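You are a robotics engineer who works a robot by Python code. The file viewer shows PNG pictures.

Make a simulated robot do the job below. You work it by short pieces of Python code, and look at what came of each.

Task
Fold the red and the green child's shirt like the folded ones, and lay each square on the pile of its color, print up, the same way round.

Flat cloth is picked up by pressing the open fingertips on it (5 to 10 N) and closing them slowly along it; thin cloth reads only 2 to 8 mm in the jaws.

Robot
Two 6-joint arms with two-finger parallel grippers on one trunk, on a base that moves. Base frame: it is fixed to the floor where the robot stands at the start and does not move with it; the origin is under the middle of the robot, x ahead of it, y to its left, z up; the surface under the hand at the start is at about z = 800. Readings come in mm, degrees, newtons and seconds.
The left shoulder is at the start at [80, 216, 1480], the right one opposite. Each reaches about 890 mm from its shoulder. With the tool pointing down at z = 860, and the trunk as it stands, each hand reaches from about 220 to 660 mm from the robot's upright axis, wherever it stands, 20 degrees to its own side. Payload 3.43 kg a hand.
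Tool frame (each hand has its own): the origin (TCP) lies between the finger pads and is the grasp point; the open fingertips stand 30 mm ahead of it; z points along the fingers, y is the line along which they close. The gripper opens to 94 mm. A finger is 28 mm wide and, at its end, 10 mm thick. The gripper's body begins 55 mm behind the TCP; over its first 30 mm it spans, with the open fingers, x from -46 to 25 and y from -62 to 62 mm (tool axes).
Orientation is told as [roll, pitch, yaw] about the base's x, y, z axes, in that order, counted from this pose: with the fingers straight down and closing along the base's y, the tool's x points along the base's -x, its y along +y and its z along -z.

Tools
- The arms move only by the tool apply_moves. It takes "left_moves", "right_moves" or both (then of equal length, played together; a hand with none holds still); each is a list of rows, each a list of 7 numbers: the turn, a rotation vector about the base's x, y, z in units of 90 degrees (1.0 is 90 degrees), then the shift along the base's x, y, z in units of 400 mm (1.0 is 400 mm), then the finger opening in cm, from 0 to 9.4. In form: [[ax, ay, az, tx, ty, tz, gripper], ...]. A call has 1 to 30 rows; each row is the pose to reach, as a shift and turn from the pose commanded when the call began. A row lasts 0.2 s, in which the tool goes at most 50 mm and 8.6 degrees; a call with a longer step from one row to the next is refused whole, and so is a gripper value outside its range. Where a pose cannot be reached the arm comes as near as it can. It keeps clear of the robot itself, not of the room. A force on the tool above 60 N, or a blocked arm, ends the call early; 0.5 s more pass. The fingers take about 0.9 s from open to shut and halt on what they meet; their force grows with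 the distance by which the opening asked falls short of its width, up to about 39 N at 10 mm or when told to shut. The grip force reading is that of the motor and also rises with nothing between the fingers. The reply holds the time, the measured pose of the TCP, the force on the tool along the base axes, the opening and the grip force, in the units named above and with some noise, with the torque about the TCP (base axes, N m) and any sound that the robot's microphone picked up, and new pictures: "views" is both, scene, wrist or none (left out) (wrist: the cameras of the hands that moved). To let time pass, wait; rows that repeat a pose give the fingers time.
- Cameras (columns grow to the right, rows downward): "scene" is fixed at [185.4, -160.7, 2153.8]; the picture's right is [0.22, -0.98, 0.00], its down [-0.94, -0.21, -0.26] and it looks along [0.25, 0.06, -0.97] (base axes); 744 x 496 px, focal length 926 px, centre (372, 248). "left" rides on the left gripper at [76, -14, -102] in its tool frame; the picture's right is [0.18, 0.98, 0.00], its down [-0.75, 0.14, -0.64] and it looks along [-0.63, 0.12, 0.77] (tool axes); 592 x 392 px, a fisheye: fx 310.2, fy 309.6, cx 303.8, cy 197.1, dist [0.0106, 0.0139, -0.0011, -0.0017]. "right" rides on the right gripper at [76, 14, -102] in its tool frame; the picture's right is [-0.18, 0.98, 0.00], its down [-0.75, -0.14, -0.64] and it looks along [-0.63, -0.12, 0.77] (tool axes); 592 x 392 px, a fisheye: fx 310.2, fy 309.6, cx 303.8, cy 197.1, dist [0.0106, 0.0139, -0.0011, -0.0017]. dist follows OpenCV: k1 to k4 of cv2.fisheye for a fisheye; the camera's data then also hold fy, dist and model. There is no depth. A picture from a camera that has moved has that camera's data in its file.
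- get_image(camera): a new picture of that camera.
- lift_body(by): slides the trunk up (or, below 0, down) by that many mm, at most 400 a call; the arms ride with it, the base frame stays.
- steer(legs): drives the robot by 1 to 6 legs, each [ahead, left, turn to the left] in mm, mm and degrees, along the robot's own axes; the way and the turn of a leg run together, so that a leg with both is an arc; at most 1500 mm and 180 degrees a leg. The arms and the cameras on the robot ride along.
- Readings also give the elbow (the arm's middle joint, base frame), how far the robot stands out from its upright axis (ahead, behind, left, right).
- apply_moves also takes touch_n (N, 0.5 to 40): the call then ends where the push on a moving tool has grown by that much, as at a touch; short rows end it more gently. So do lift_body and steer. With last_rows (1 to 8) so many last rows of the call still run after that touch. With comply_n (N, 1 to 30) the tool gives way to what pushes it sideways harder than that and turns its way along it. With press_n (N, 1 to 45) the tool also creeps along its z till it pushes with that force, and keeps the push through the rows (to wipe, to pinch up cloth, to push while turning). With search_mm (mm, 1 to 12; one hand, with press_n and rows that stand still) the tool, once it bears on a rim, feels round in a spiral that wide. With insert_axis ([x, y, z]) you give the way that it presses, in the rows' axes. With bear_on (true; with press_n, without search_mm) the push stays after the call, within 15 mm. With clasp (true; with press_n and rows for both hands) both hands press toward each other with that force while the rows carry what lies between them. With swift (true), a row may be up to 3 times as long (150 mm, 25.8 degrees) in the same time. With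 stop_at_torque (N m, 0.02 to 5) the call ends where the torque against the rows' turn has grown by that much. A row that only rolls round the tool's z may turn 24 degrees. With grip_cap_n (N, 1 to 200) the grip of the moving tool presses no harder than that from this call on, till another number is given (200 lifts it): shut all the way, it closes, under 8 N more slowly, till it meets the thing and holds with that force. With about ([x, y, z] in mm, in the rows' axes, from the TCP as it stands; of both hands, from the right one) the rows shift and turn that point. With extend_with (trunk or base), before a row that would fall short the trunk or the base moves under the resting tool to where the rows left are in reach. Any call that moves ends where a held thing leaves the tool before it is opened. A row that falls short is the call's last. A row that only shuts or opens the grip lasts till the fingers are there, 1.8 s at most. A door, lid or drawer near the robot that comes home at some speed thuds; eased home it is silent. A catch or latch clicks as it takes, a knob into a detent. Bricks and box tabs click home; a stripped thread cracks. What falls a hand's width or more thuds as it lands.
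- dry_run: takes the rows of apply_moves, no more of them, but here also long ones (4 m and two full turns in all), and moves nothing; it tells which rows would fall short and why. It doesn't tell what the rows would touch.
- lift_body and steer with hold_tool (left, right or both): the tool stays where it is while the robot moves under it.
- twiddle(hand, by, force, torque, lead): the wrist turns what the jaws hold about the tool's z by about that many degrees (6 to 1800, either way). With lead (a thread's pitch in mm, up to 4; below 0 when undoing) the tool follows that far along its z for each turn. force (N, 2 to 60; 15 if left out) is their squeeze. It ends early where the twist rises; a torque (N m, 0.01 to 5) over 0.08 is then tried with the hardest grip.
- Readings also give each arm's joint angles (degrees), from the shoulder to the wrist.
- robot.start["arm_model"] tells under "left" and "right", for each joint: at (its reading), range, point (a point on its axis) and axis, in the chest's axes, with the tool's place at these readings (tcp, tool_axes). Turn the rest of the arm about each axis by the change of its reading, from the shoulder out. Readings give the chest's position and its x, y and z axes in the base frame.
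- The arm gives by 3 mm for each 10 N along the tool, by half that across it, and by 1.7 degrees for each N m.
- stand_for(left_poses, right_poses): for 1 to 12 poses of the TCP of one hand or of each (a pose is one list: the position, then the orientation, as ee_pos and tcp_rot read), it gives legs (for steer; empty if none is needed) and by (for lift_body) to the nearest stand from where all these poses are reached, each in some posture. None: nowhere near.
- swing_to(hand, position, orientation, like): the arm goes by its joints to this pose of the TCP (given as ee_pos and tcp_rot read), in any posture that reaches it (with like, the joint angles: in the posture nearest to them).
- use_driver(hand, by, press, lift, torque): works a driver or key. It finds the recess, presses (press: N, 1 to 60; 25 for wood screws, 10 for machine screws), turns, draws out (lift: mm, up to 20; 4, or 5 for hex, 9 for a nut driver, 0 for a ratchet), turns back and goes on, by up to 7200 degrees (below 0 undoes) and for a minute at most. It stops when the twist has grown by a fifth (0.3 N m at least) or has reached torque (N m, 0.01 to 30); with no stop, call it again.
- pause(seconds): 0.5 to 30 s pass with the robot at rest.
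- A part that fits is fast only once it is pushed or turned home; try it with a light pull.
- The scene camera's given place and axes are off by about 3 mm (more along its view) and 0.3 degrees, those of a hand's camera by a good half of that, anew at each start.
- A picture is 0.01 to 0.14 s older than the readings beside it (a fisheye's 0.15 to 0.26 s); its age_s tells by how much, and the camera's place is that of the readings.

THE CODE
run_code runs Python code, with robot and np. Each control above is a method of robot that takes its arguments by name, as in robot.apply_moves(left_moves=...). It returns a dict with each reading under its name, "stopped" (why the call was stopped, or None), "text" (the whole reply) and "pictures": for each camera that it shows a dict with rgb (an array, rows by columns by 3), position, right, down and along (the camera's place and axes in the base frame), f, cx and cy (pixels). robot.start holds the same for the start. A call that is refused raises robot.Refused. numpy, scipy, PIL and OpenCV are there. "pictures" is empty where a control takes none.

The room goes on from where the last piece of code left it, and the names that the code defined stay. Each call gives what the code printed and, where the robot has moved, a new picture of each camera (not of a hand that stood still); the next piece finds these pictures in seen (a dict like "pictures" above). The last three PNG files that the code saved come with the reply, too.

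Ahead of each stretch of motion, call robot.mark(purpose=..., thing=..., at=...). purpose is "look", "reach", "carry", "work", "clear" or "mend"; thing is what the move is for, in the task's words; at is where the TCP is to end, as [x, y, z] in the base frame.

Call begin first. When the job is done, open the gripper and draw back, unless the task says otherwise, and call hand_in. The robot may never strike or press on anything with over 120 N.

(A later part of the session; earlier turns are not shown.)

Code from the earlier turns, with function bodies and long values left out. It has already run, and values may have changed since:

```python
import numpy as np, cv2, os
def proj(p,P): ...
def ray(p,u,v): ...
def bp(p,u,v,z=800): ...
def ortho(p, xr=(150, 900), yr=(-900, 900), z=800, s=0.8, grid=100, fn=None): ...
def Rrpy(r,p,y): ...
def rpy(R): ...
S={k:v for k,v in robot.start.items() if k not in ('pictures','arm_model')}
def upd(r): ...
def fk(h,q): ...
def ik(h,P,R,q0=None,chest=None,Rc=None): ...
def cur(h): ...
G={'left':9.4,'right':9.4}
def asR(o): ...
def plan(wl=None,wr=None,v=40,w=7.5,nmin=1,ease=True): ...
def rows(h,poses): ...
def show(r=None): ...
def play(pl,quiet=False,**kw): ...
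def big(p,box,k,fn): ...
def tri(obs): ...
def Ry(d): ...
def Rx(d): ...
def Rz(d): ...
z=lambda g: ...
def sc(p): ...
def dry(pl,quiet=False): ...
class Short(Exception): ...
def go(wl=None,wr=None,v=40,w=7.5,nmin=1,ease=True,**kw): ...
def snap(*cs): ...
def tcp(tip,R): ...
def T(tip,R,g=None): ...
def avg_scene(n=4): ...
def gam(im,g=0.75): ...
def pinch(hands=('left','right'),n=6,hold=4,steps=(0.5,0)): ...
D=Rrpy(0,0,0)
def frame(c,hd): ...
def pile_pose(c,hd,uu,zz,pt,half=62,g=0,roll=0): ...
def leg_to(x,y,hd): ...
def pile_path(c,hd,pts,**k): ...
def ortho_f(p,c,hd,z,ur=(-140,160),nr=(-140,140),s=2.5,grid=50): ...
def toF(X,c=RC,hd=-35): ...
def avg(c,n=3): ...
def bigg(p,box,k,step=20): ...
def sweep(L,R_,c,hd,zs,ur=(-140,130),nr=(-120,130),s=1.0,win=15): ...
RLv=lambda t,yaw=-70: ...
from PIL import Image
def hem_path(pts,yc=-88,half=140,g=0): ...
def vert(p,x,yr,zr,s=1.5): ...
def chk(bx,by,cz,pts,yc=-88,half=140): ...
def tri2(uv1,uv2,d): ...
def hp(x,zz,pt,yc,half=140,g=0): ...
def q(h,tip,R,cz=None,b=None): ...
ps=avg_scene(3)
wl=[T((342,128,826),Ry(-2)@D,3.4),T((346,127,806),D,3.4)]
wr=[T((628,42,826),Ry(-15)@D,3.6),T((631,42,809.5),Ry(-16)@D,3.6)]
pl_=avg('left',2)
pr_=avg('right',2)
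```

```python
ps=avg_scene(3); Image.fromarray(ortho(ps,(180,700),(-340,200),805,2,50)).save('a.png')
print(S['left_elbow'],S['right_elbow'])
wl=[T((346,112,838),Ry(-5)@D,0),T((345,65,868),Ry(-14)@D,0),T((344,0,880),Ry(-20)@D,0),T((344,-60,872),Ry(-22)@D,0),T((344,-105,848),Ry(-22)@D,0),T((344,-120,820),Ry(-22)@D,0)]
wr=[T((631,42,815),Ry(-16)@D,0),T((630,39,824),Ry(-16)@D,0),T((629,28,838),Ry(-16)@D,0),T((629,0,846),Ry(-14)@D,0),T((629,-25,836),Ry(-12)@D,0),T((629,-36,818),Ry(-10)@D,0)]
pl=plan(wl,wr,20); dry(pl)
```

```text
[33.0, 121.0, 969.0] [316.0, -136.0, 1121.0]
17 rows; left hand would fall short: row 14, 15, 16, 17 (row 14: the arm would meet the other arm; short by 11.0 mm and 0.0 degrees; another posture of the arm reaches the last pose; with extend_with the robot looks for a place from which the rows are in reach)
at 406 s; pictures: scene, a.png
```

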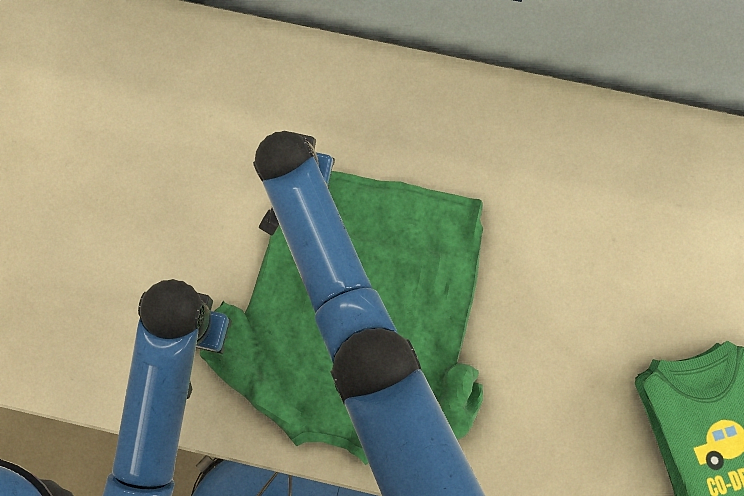

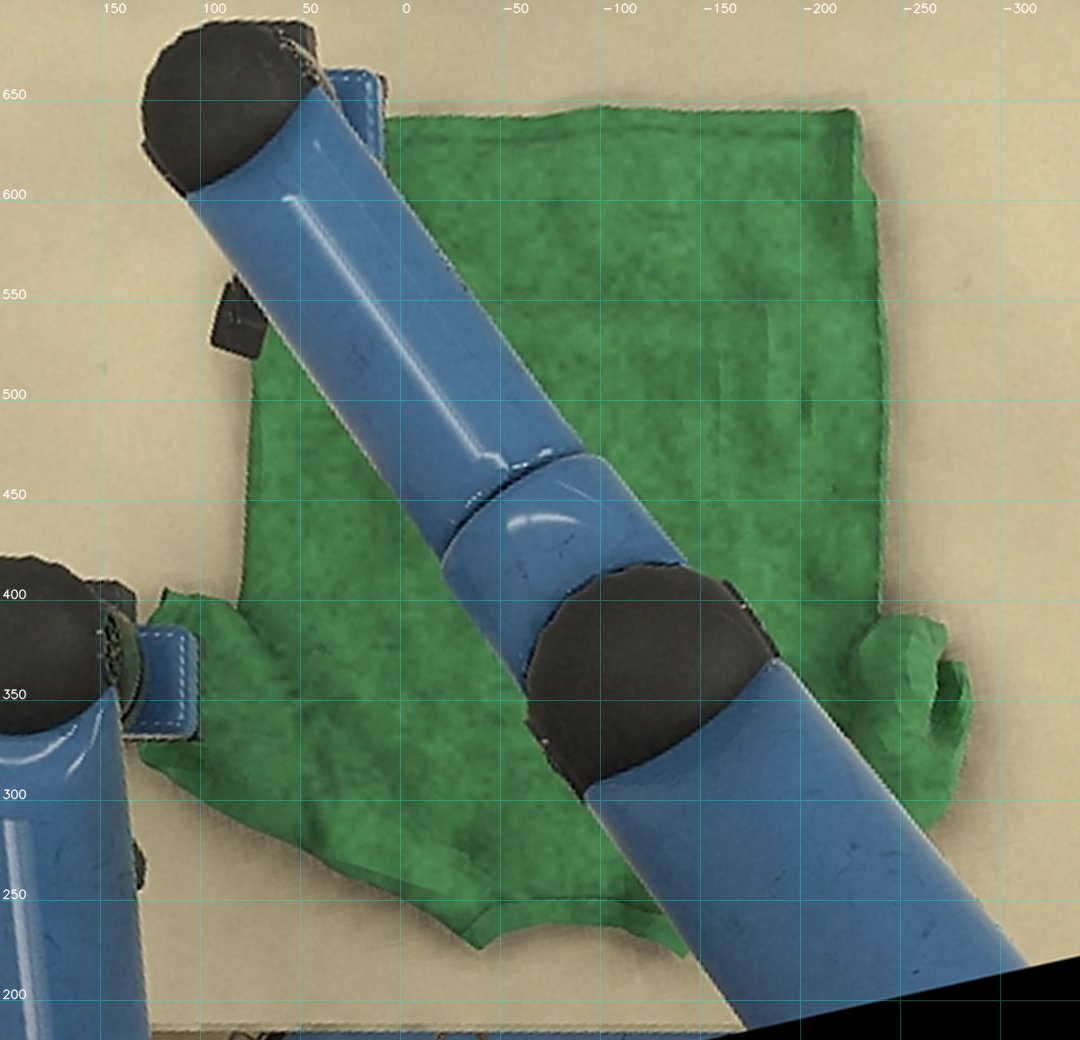

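```python
def foldL(pt,ro,yaw=0):
    Rn=lambda f: Rx(-ro*f)@Ry(pt*min(1,f*1.3))@Rz(yaw*f)@D
    wl=[T((346,112,838),Rn(0.15),0),T((345,65,866),Rn(0.4),0),T((344,2,878),Rn(0.65),0),T((344,-56,870),Rn(0.85),0),T((344,-99,846),Rn(1),0),T((344,-114,820),Rn(1),0)]
    wr=[T((631,42,815),Ry(-16)@D,0),T((630,40,824),Ry(-16)@D,0),T((629,30,838),Ry(-16)@D,0),T((629,3,845),Ry(-14)@D,0),T((629,-21,835),Ry(-12)@D,0),T((629,-31,818),Ry(-10)@D,0)]
    return wl,wr
for pt,ro in ((-22,12),(-30,0),(-28,8),(-22,20),(-15,22),(-30,15)):
    wl,wr=foldL(pt,ro); print(pt,ro,(wl[-1][1]@[0,0,1]).round(2)); dry(plan(wl,wr,20))
```

```text
-22 12 [ 0.37 -0.19 -0.91]
16 rows; every row is in reach
-30 0 [ 0.5   0.   -0.87]
16 rows; every row is in reach
-28 8 [ 0.47 -0.12 -0.87]
16 rows; every row is in reach
-22 20 [ 0.37 -0.32 -0.87]
16 rows; every row is in reach
-15 22 [ 0.26 -0.36 -0.9 ]
16 rows; every row is in reach
-30 15 [ 0.5  -0.22 -0.84]
16 rows; every row is in reach
at 406 s; pictures: scene
```

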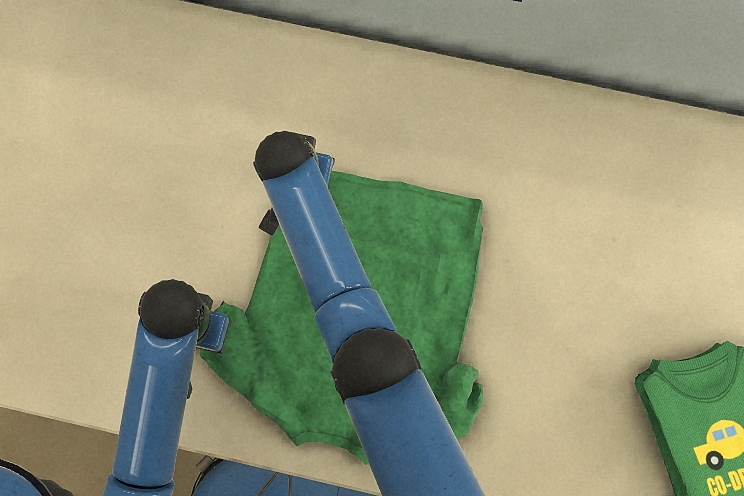

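```python
robot.mark(purpose='work',thing='green shirt, fold left side in',at=[330,-110,846])
wl,wr=foldL(-28,8)
go(wl,wr,v=18)
ps=avg_scene(3); Image.fromarray(ortho(ps,(180,700),(-340,200),810,2,50)).save('a.png')
pl_=avg('left',2); pr_=avg('right',2)
Image.fromarray(gam(np.hstack([pl_['rgb'],pr_['rgb']]))).save('b.png')
```

```text
left [330.2, -110.3, 845.3] [-8.7, -27.6, 4.4] F [-1.2, -1.8, 1.5] w 2.6 gf 39.2 q [-52.5, -14.4, 0.0, 121.0, -18.0, -83.8, 53.8]
right [623.8, -31.1, 846.9] [-0.3, -9.9, 0.3] F [-3.6, 0.7, 3.0] w 2.2 gf 38.7 q [-29.2, 41.7, 0.0, 48.7, -4.9, -81.7, 28.4]
at 410 s; pictures: scene, right, left, a.png, b.png
```

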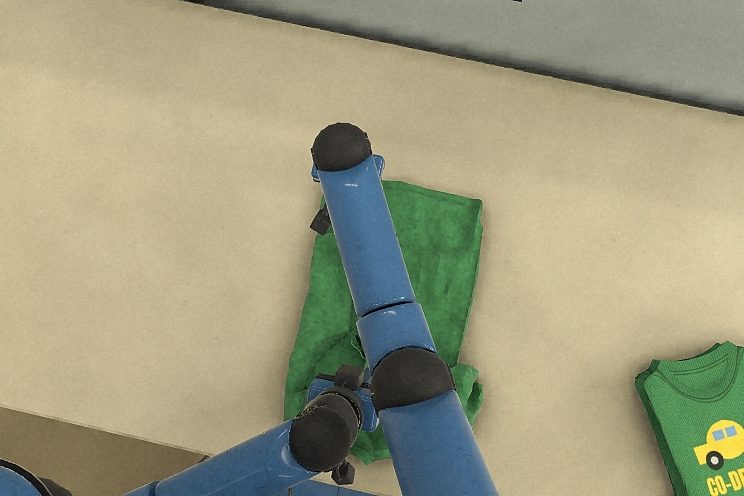

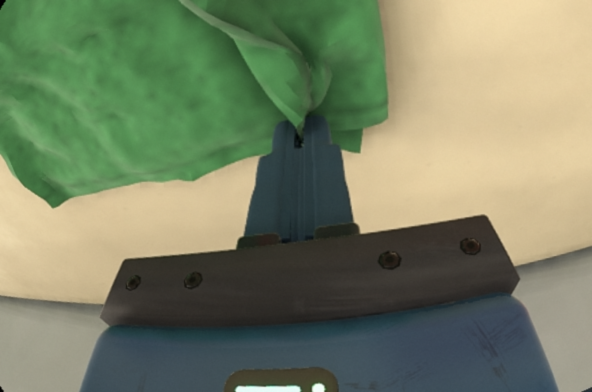

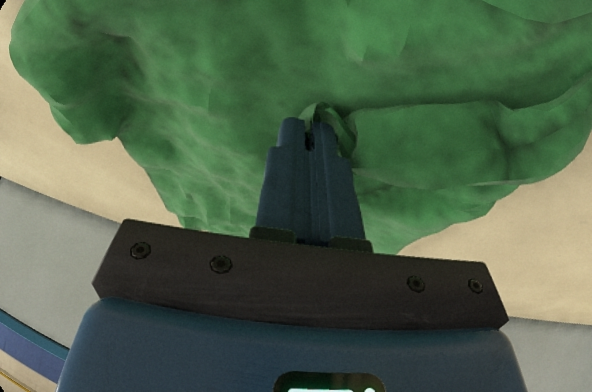

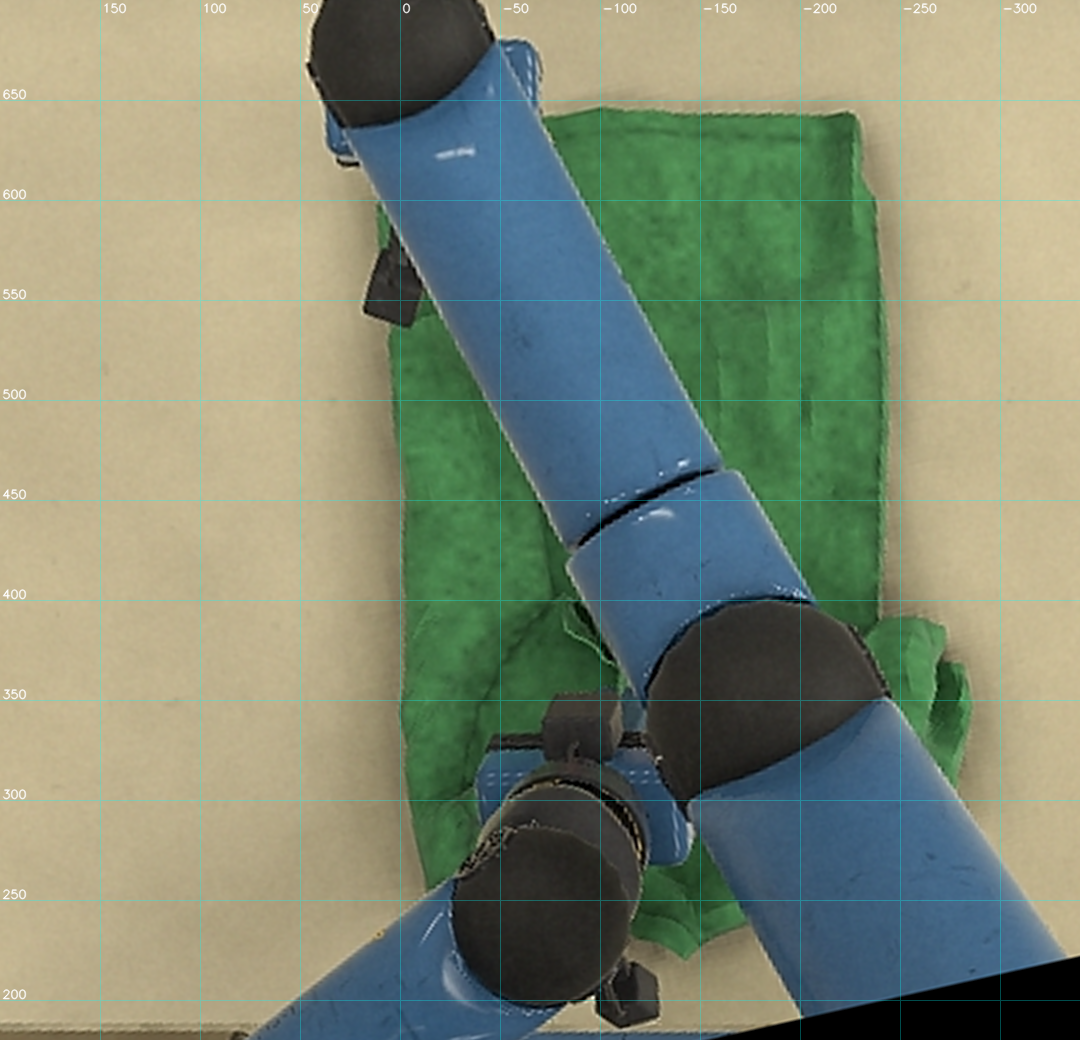

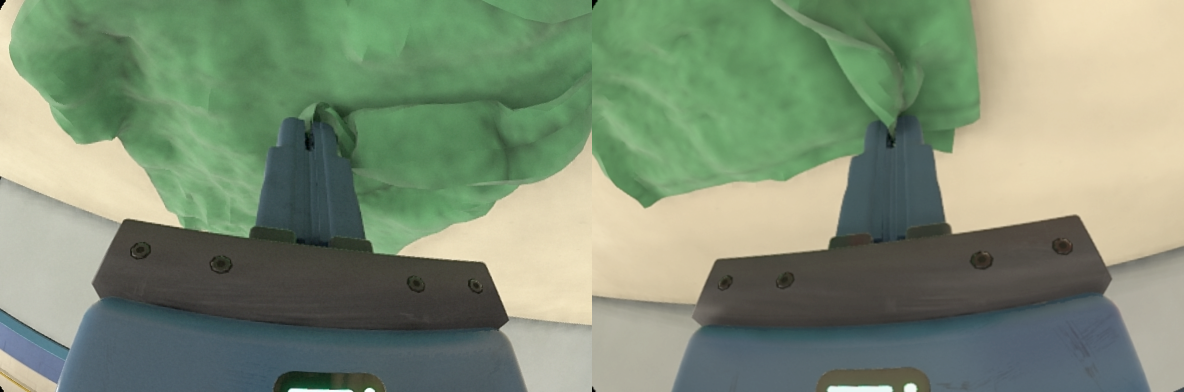

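```python
Rl=Rx(-8)@Ry(-28)@D; Rr=Ry(-10)@D
robot.mark(purpose='work',thing='green shirt, fold left side in',at=[624,-46,845])
go([T((344,-119,819),Rl,0)],[T((630,-47,816),Rr,0)],v=10)
robot.mark(purpose='clear',thing='green shirt, left flap',at=[624,-85,850])
upd(robot.apply_moves(left_moves=[z(2.4)],right_moves=[z(2.4)])); G['left']=G['right']=2.4
wl=[T((346,-150,821),Rx(-11)@Ry(-28)@D,2.4),T((350,-150,860),Rx(-8)@Ry(-26)@D,2.6),T((400,-105,878),Ry(-18)@D,3.0),T((520,-110,872),Ry(-14)@D,3.2),T((606,-218,848),Ry(-13)@D,3.4)]
wr=[T((630,-85,817),Rr,2.4),T((625,-125,852),Rr,2.6),T((560,-290,876),Ry(-10)@D,3.0),T((410,-335,878),Ry(-12)@D,3.2),T((305,-300,878),Ry(-12)@D,3.4)]
pl=plan(wl,wr,[14,25,42,42,42]); ok=dry(pl)
if ok:
    robot.mark(purpose='reach',thing='green shirt, right sleeve and right hem corner',at=[299,-300,907])
    play(pl); show()
    ps=avg_scene(3); Image.fromarray(ortho(ps,(180,700),(-380,160),810,2,50)).save('a.png')
    pl_=avg('left',3); pr_=avg('right',3)
    Image.fromarray(gam(ortho(pr_,(230,480),(-380,-120),812,4,20))).save('b.png')
    Image.fromarray(gam(ortho(pl_,(520,700),(-320,-100),805,4,20))).save('c.png')
```

```text
left [330.4, -115.3, 844.8] [-9.1, -27.7, 4.1] F [-0.9, -1.3, 1.9] w 2.6 gf 38.5 q [-52.8, -14.0, 0.0, 120.6, -17.8, -83.4, 53.9]
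right [624.9, -46.3, 845.5] [0.3, -9.9, -0.3] F [-2.3, 1.2, 1.0] w 2.2 gf 38.9 q [-27.7, 40.0, 0.0, 51.5, -4.3, -82.6, 27.4]
18 rows; every row is in reach
left [598.9, -217.9, 877.7] [0.2, -12.9, 0.2] F [-1.0, -1.3, 1.2] w 33.3 gf 0.1 q [-34.9, 40.8, 0.0, 55.4, -7.7, -85.9, 35.7]
right [298.9, -299.9, 907.7] [-0.1, -11.9, 0.1] F [-0.9, -1.4, 1.1] w 33.3 gf 0.1 q [-3.7, -23.3, 0.0, 143.1, -0.7, -107.9, 2.5]
left [598.9, -217.9, 877.7] [0.2, -12.9, 0.2] F [-1.0, -1.3, 1.2] w 33.3 gf 0.1 q [-34.9, 40.8, 0.0, 55.4, -7.7, -85.9, 35.7]
right [298.9, -299.9, 907.7] [-0.1, -11.9, 0.1] F [-0.9, -1.4, 1.1] w 33.3 gf 0.1 q [-3.7, -23.3, 0.0, 143.1, -0.7, -107.9, 2.5]
at 420 s; pictures: scene, right, left, a.png, b.png, c.png
```

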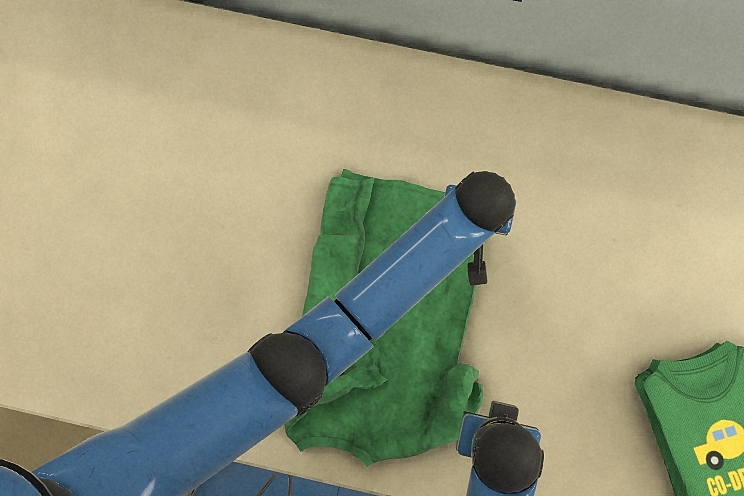

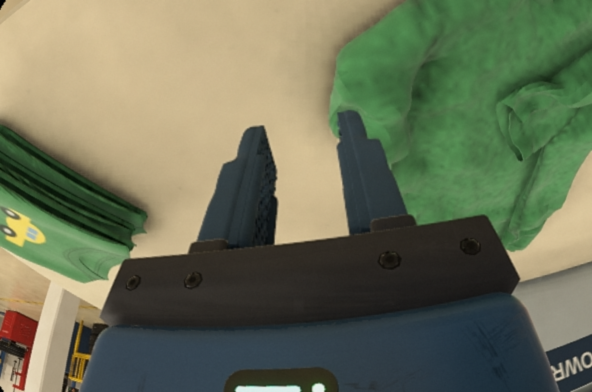

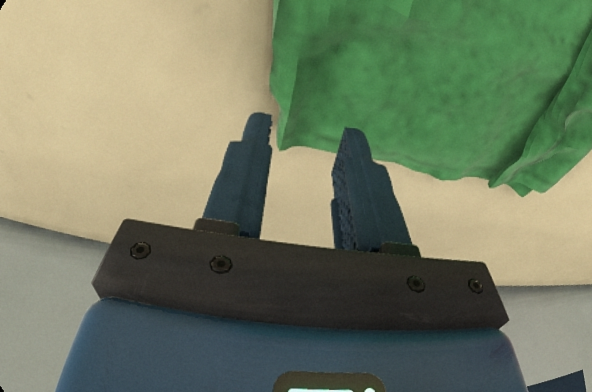

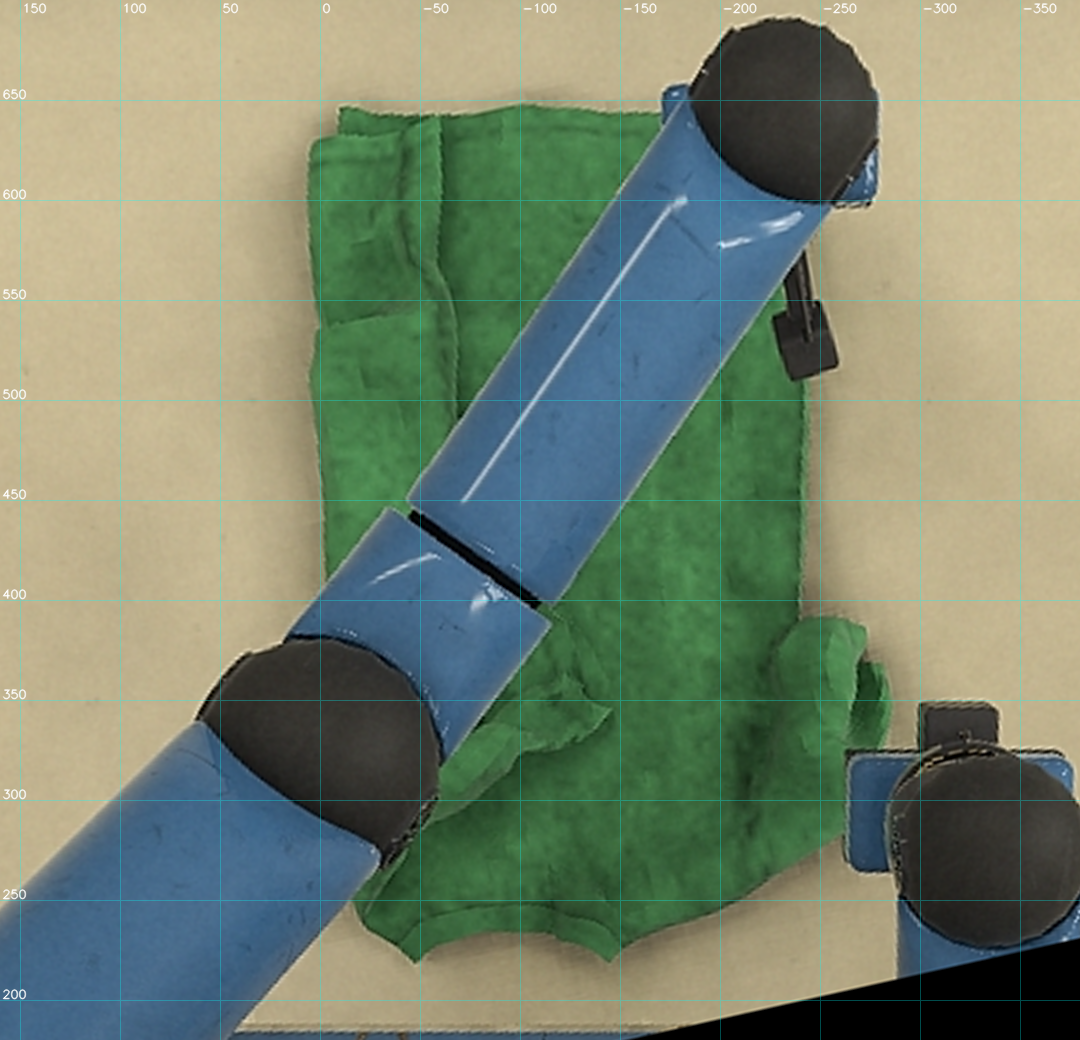

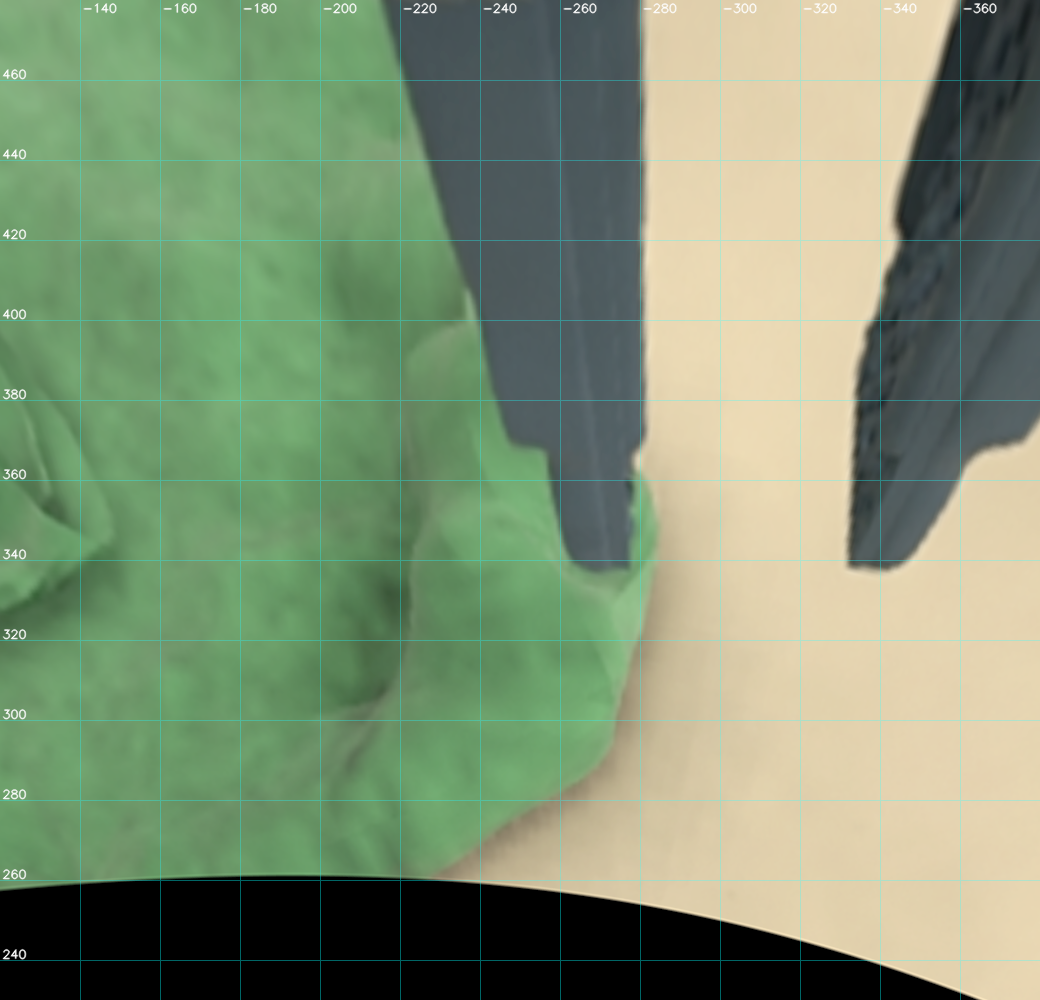

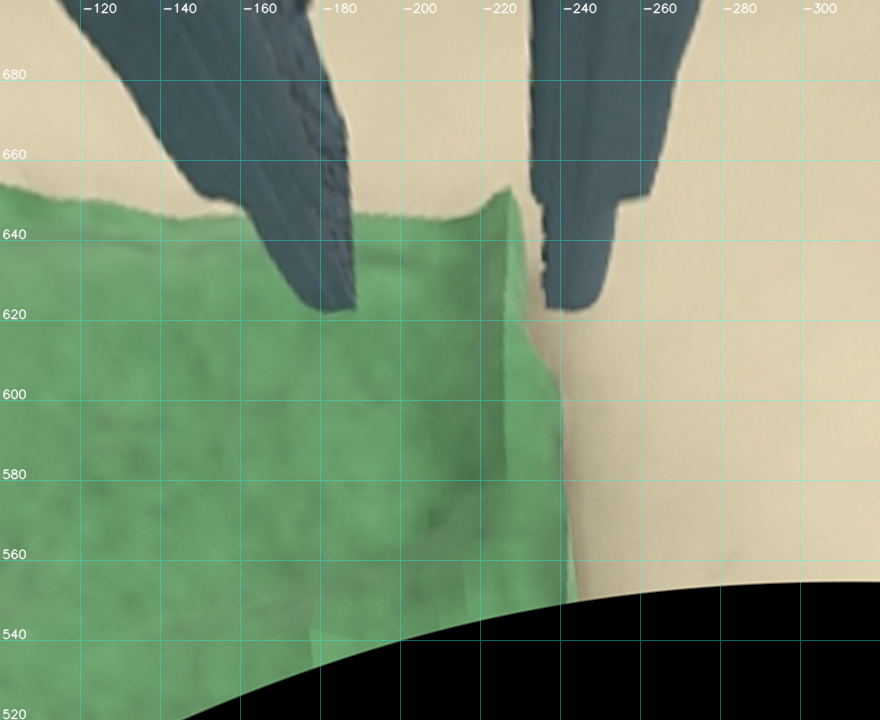

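```python
ps=avg_scene(8)
Image.fromarray(bigg(ps,(410,340,510,460),8,10)).save('a.png')
Image.fromarray(bigg(pr_,(280,0,480,190),5,20)).save('b.png')
```

```text
at 420 s; pictures: a.png, b.png
```

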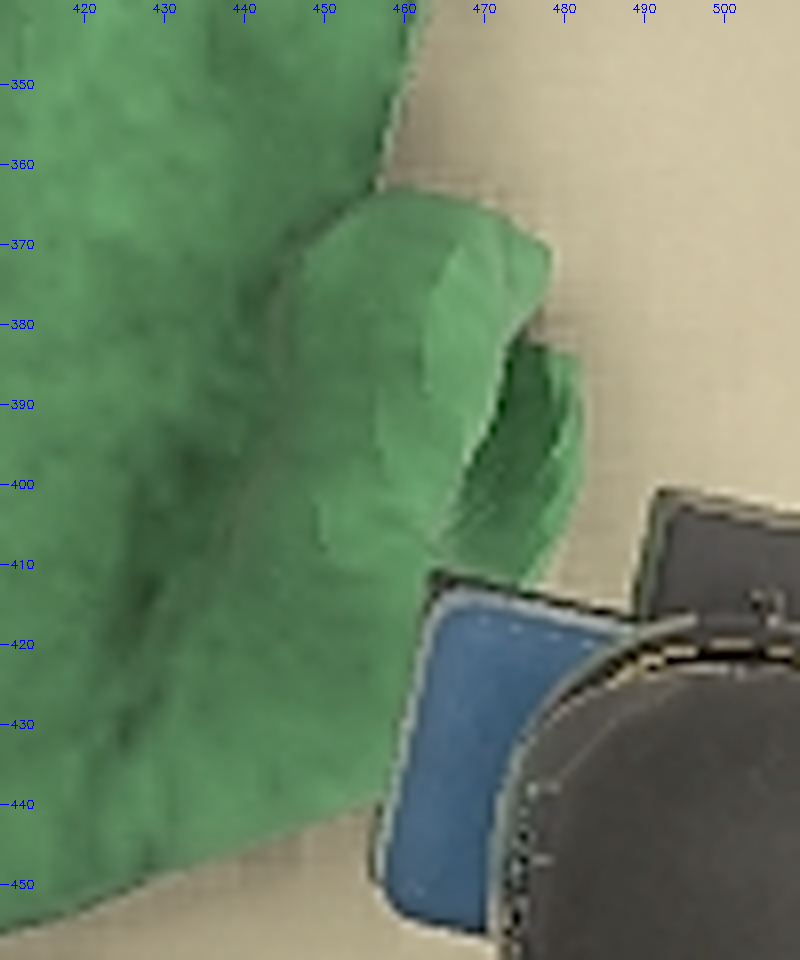

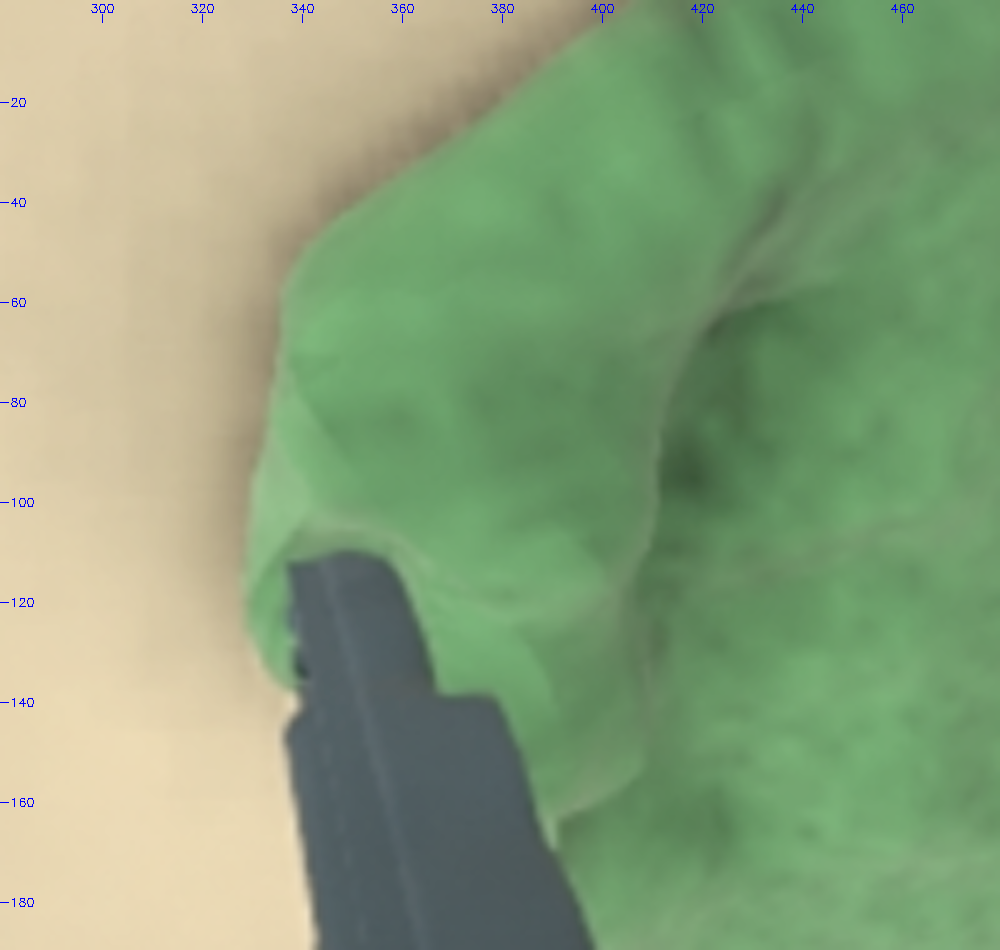

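```python
robot.mark(purpose='reach',thing='green shirt, right sleeve and right hem corner',at=[350,-273,835])
wr=[T((346,-274,838),Ry(-3)@Rz(-4)@D,3.4),T((350,-273,806.5),Rz(-5)@D,3.4)]
wl=[T((628,-217,828),Ry(-15)@D,3.4),T((631,-217,809.5),Ry(-15)@D,3.4)]
go(wl,wr,v=[28,13])
pinch(n=5,steps=(0,))
pl_=avg('left',2); pr_=avg('right',2)
Image.fromarray(gam(np.hstack([pl_['rgb'],pr_['rgb']]))).save('b.png')
ps=avg_scene(3); Image.fromarray(ortho(ps,(180,700),(-380,160),810,2,50)).save('a.png')
```

```text
left [623.3, -217.1, 838.1] [-0.2, -14.8, 0.2] F [-1.0, -2.3, 1.7] w 33.3 gf 0.1 q [-33.7, 45.7, 0.0, 38.8, -8.7, -72.3, 36.5]
right [350.3, -273.4, 836.7] [-0.1, 0.2, -5.0] F [-2.2, -0.4, 3.5] w 33.3 gf 0.2 q [-8.1, -10.5, 0.0, 120.7, 0.0, -110.4, 12.3]
left [624.2, -216.9, 835.3] [-0.2, -14.9, -0.3] F [-1.9, -1.8, 5.0] w 3.5 gf 39.3 q [-33.6, 46.2, 0.0, 37.4, -8.6, -71.2, 36.0]
right [350.2, -272.7, 836.6] [-0.2, 0.0, -4.8] F [-0.7, 0.3, 5.3] w 4.2 gf 39.3 q [-8.3, -10.5, 0.0, 120.7, -0.2, -110.3, 12.2]
dt 2.7
at 425 s; pictures: scene, right, left, b.png, a.png
```

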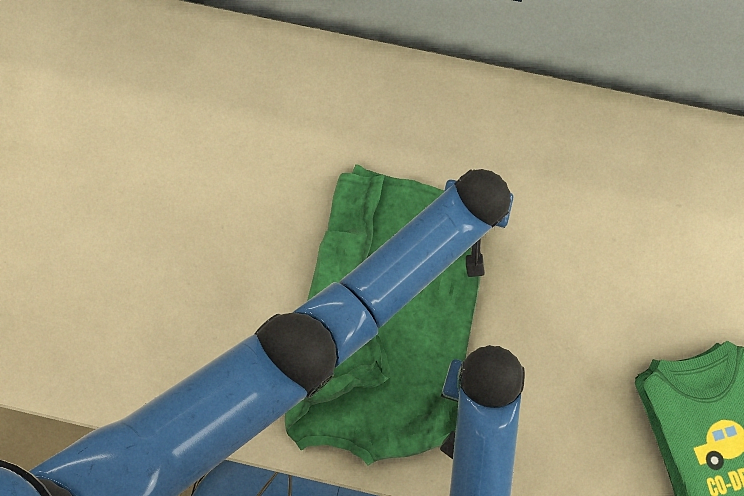

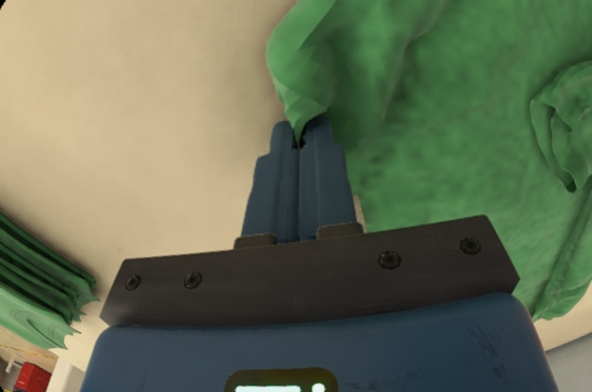

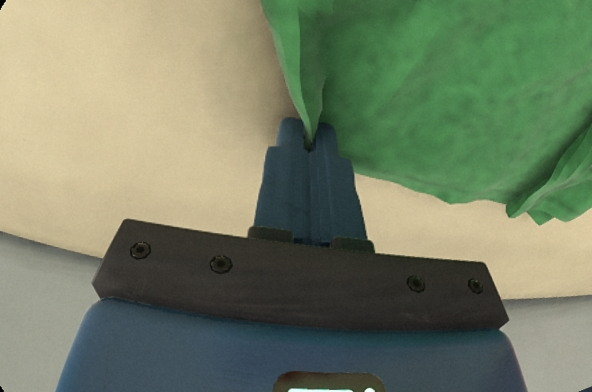

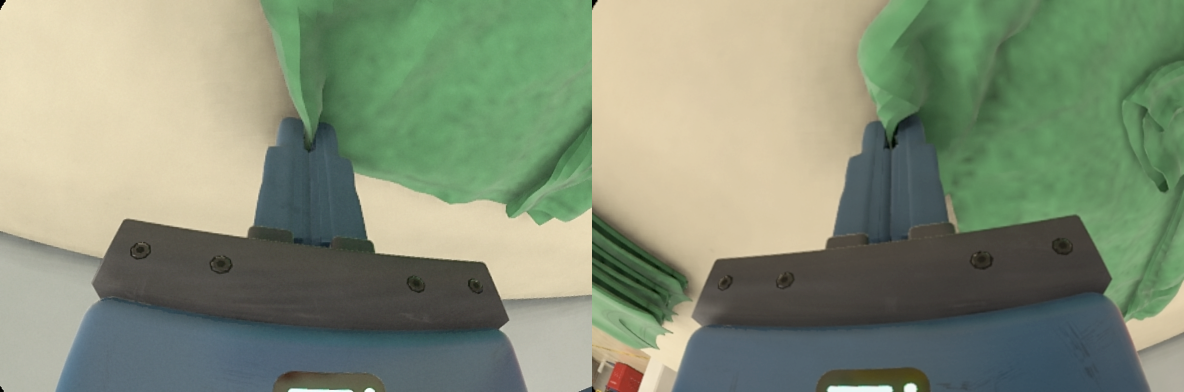

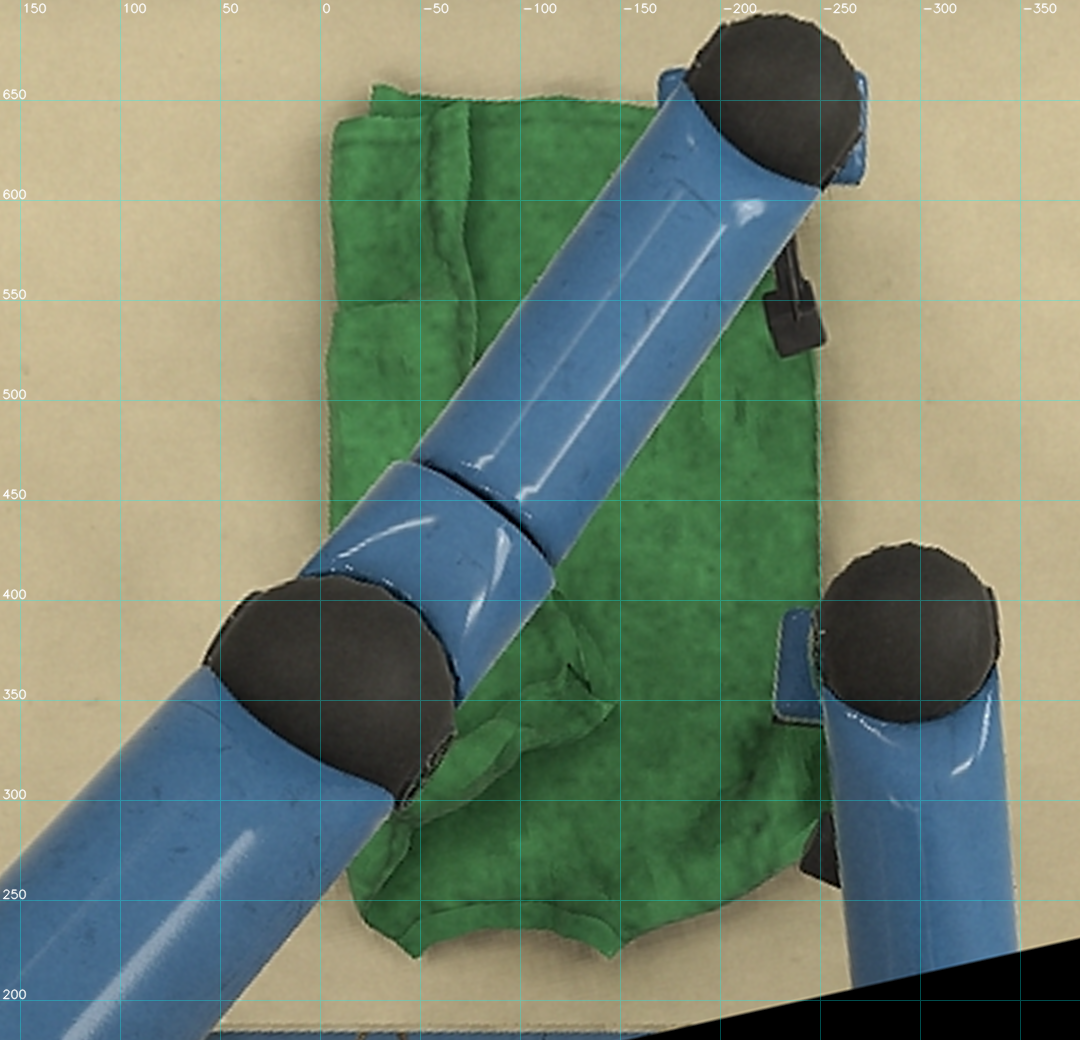

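```python
robot.mark(purpose='work',thing='green shirt, fold right side in',at=[330,-96,865])
Rn=lambda f: Rx(8*f)@Ry(-28*min(1,f*1.3))@D
wr=[T((346,-286,838),Rn(0.15),0),T((343,-252,868),Rn(0.4),0),T((342,-195,880),Rn(0.65),0),T((342,-140,872),Rn(0.85),0),T((342,-104,852),Rn(1),0),T((342,-92,838),Rn(1),0)]
wl=[T((631,-217,816),Ry(-15)@D,0),T((631,-215,825),Ry(-15)@D,0),T((631,-204,840),Ry(-15)@D,0),T((632,-175,846),Ry(-14)@D,0),T((633,-148,836),Ry(-12)@D,0),T((633,-136,820),Ry(-10)@D,0)]
go(wl,wr,v=18)
ps=avg_scene(3); Image.fromarray(ortho(ps,(180,700),(-380,160),810,2,50)).save('a.png')
pl_=avg('left',2); pr_=avg('right',2)
Image.fromarray(gam(np.hstack([pl_['rgb'],pr_['rgb']]))).save('b.png')
```

```text
left [627.4, -136.3, 847.8] [-0.1, -10.1, 0.0] F [-0.6, -1.6, 1.4] w 3.5 gf 38.4 q [-25.9, 38.6, 0.0, 54.4, -4.5, -83.9, 26.9]
right [328.2, -96.1, 863.1] [9.0, -27.5, -4.2] F [-2.2, -0.4, 1.7] w 4.2 gf 38.7 q [-50.3, -16.1, 0.0, 125.6, -15.9, -85.4, 49.3]
at 429 s; pictures: scene, right, left, a.png, b.png
```

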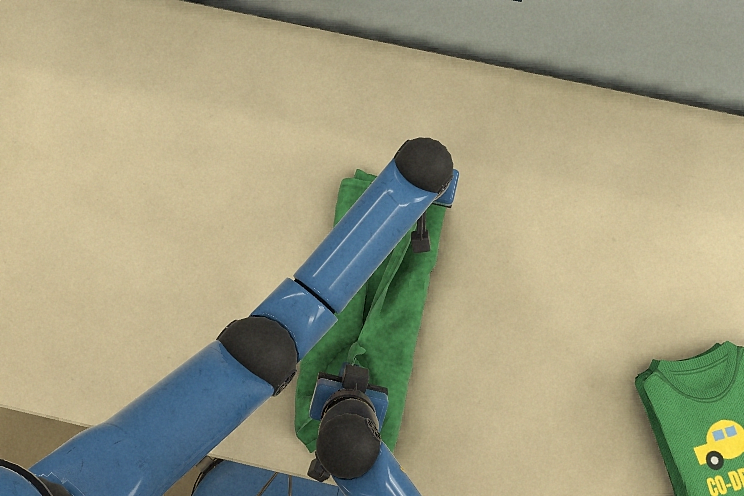

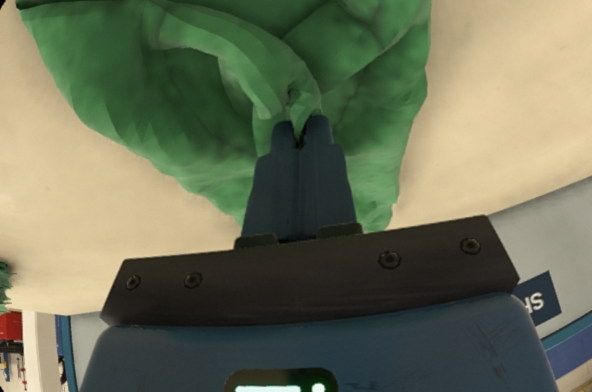

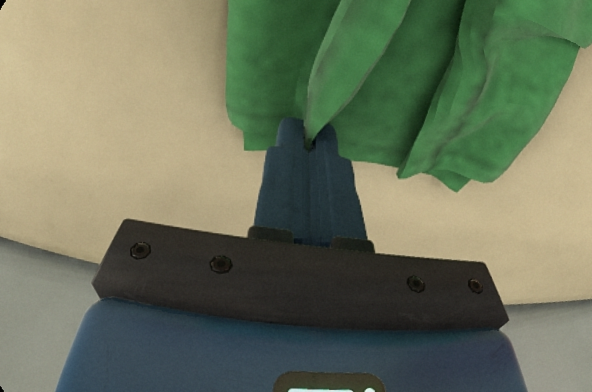

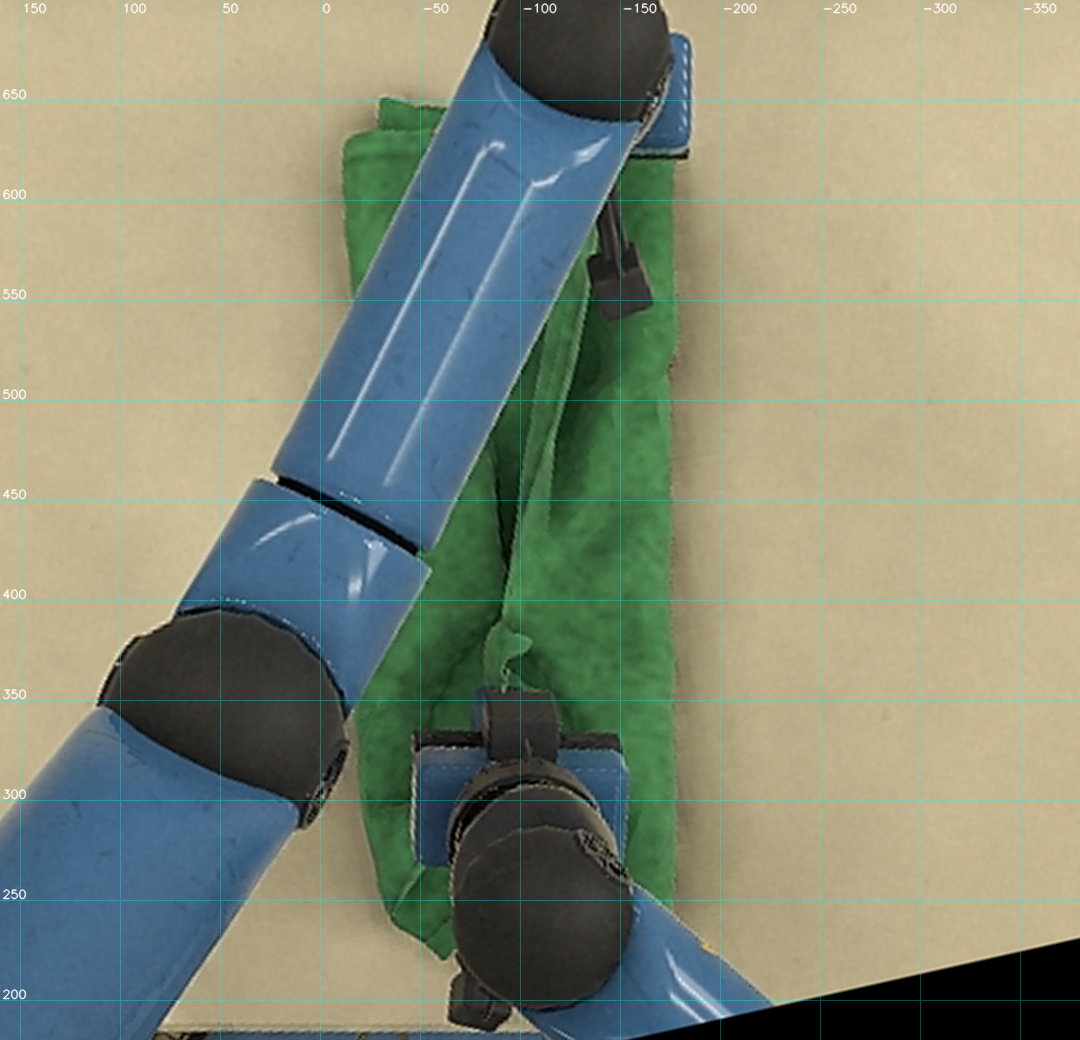

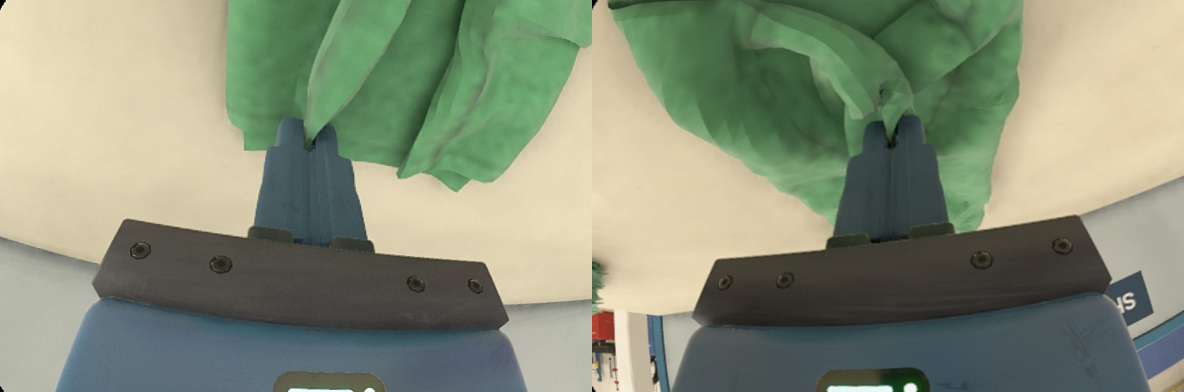

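```python
robot.mark(purpose='work',thing='green shirt, fold right side in',at=[330,-122,855])
wr=[T((342,-108,842),Rn(0.95),0),T((342,-120,829),Rn(0.85),0)]
wl=[T((633,-149,824),Ry(-10)@D,0),T((633,-156,817),Ry(-10)@D,0)]
go(wl,wr,v=9)
ps=avg_scene(3); Image.fromarray(ortho(ps,(180,700),(-380,160),810,2,50)).save('a.png')
pl_=avg('left',2); pr_=avg('right',2)
Image.fromarray(gam(np.hstack([pl_['rgb'],pr_['rgb']]))).save('b.png')
```

```text
left [628.4, -156.3, 847.4] [-0.1, -10.2, 0.1] F [-0.8, -0.6, 0.7] w 3.5 gf 38.3 q [-27.6, 41.1, 0.0, 49.7, -4.8, -81.9, 28.8]
right [327.6, -123.3, 855.5] [7.9, -28.1, -3.6] F [-1.3, 1.0, 3.0] w 4.2 gf 38.6 q [-46.8, -19.6, 0.0, 126.8, -15.6, -82.5, 46.2]
at 430 s; pictures: scene, right, left, a.png, b.png
```

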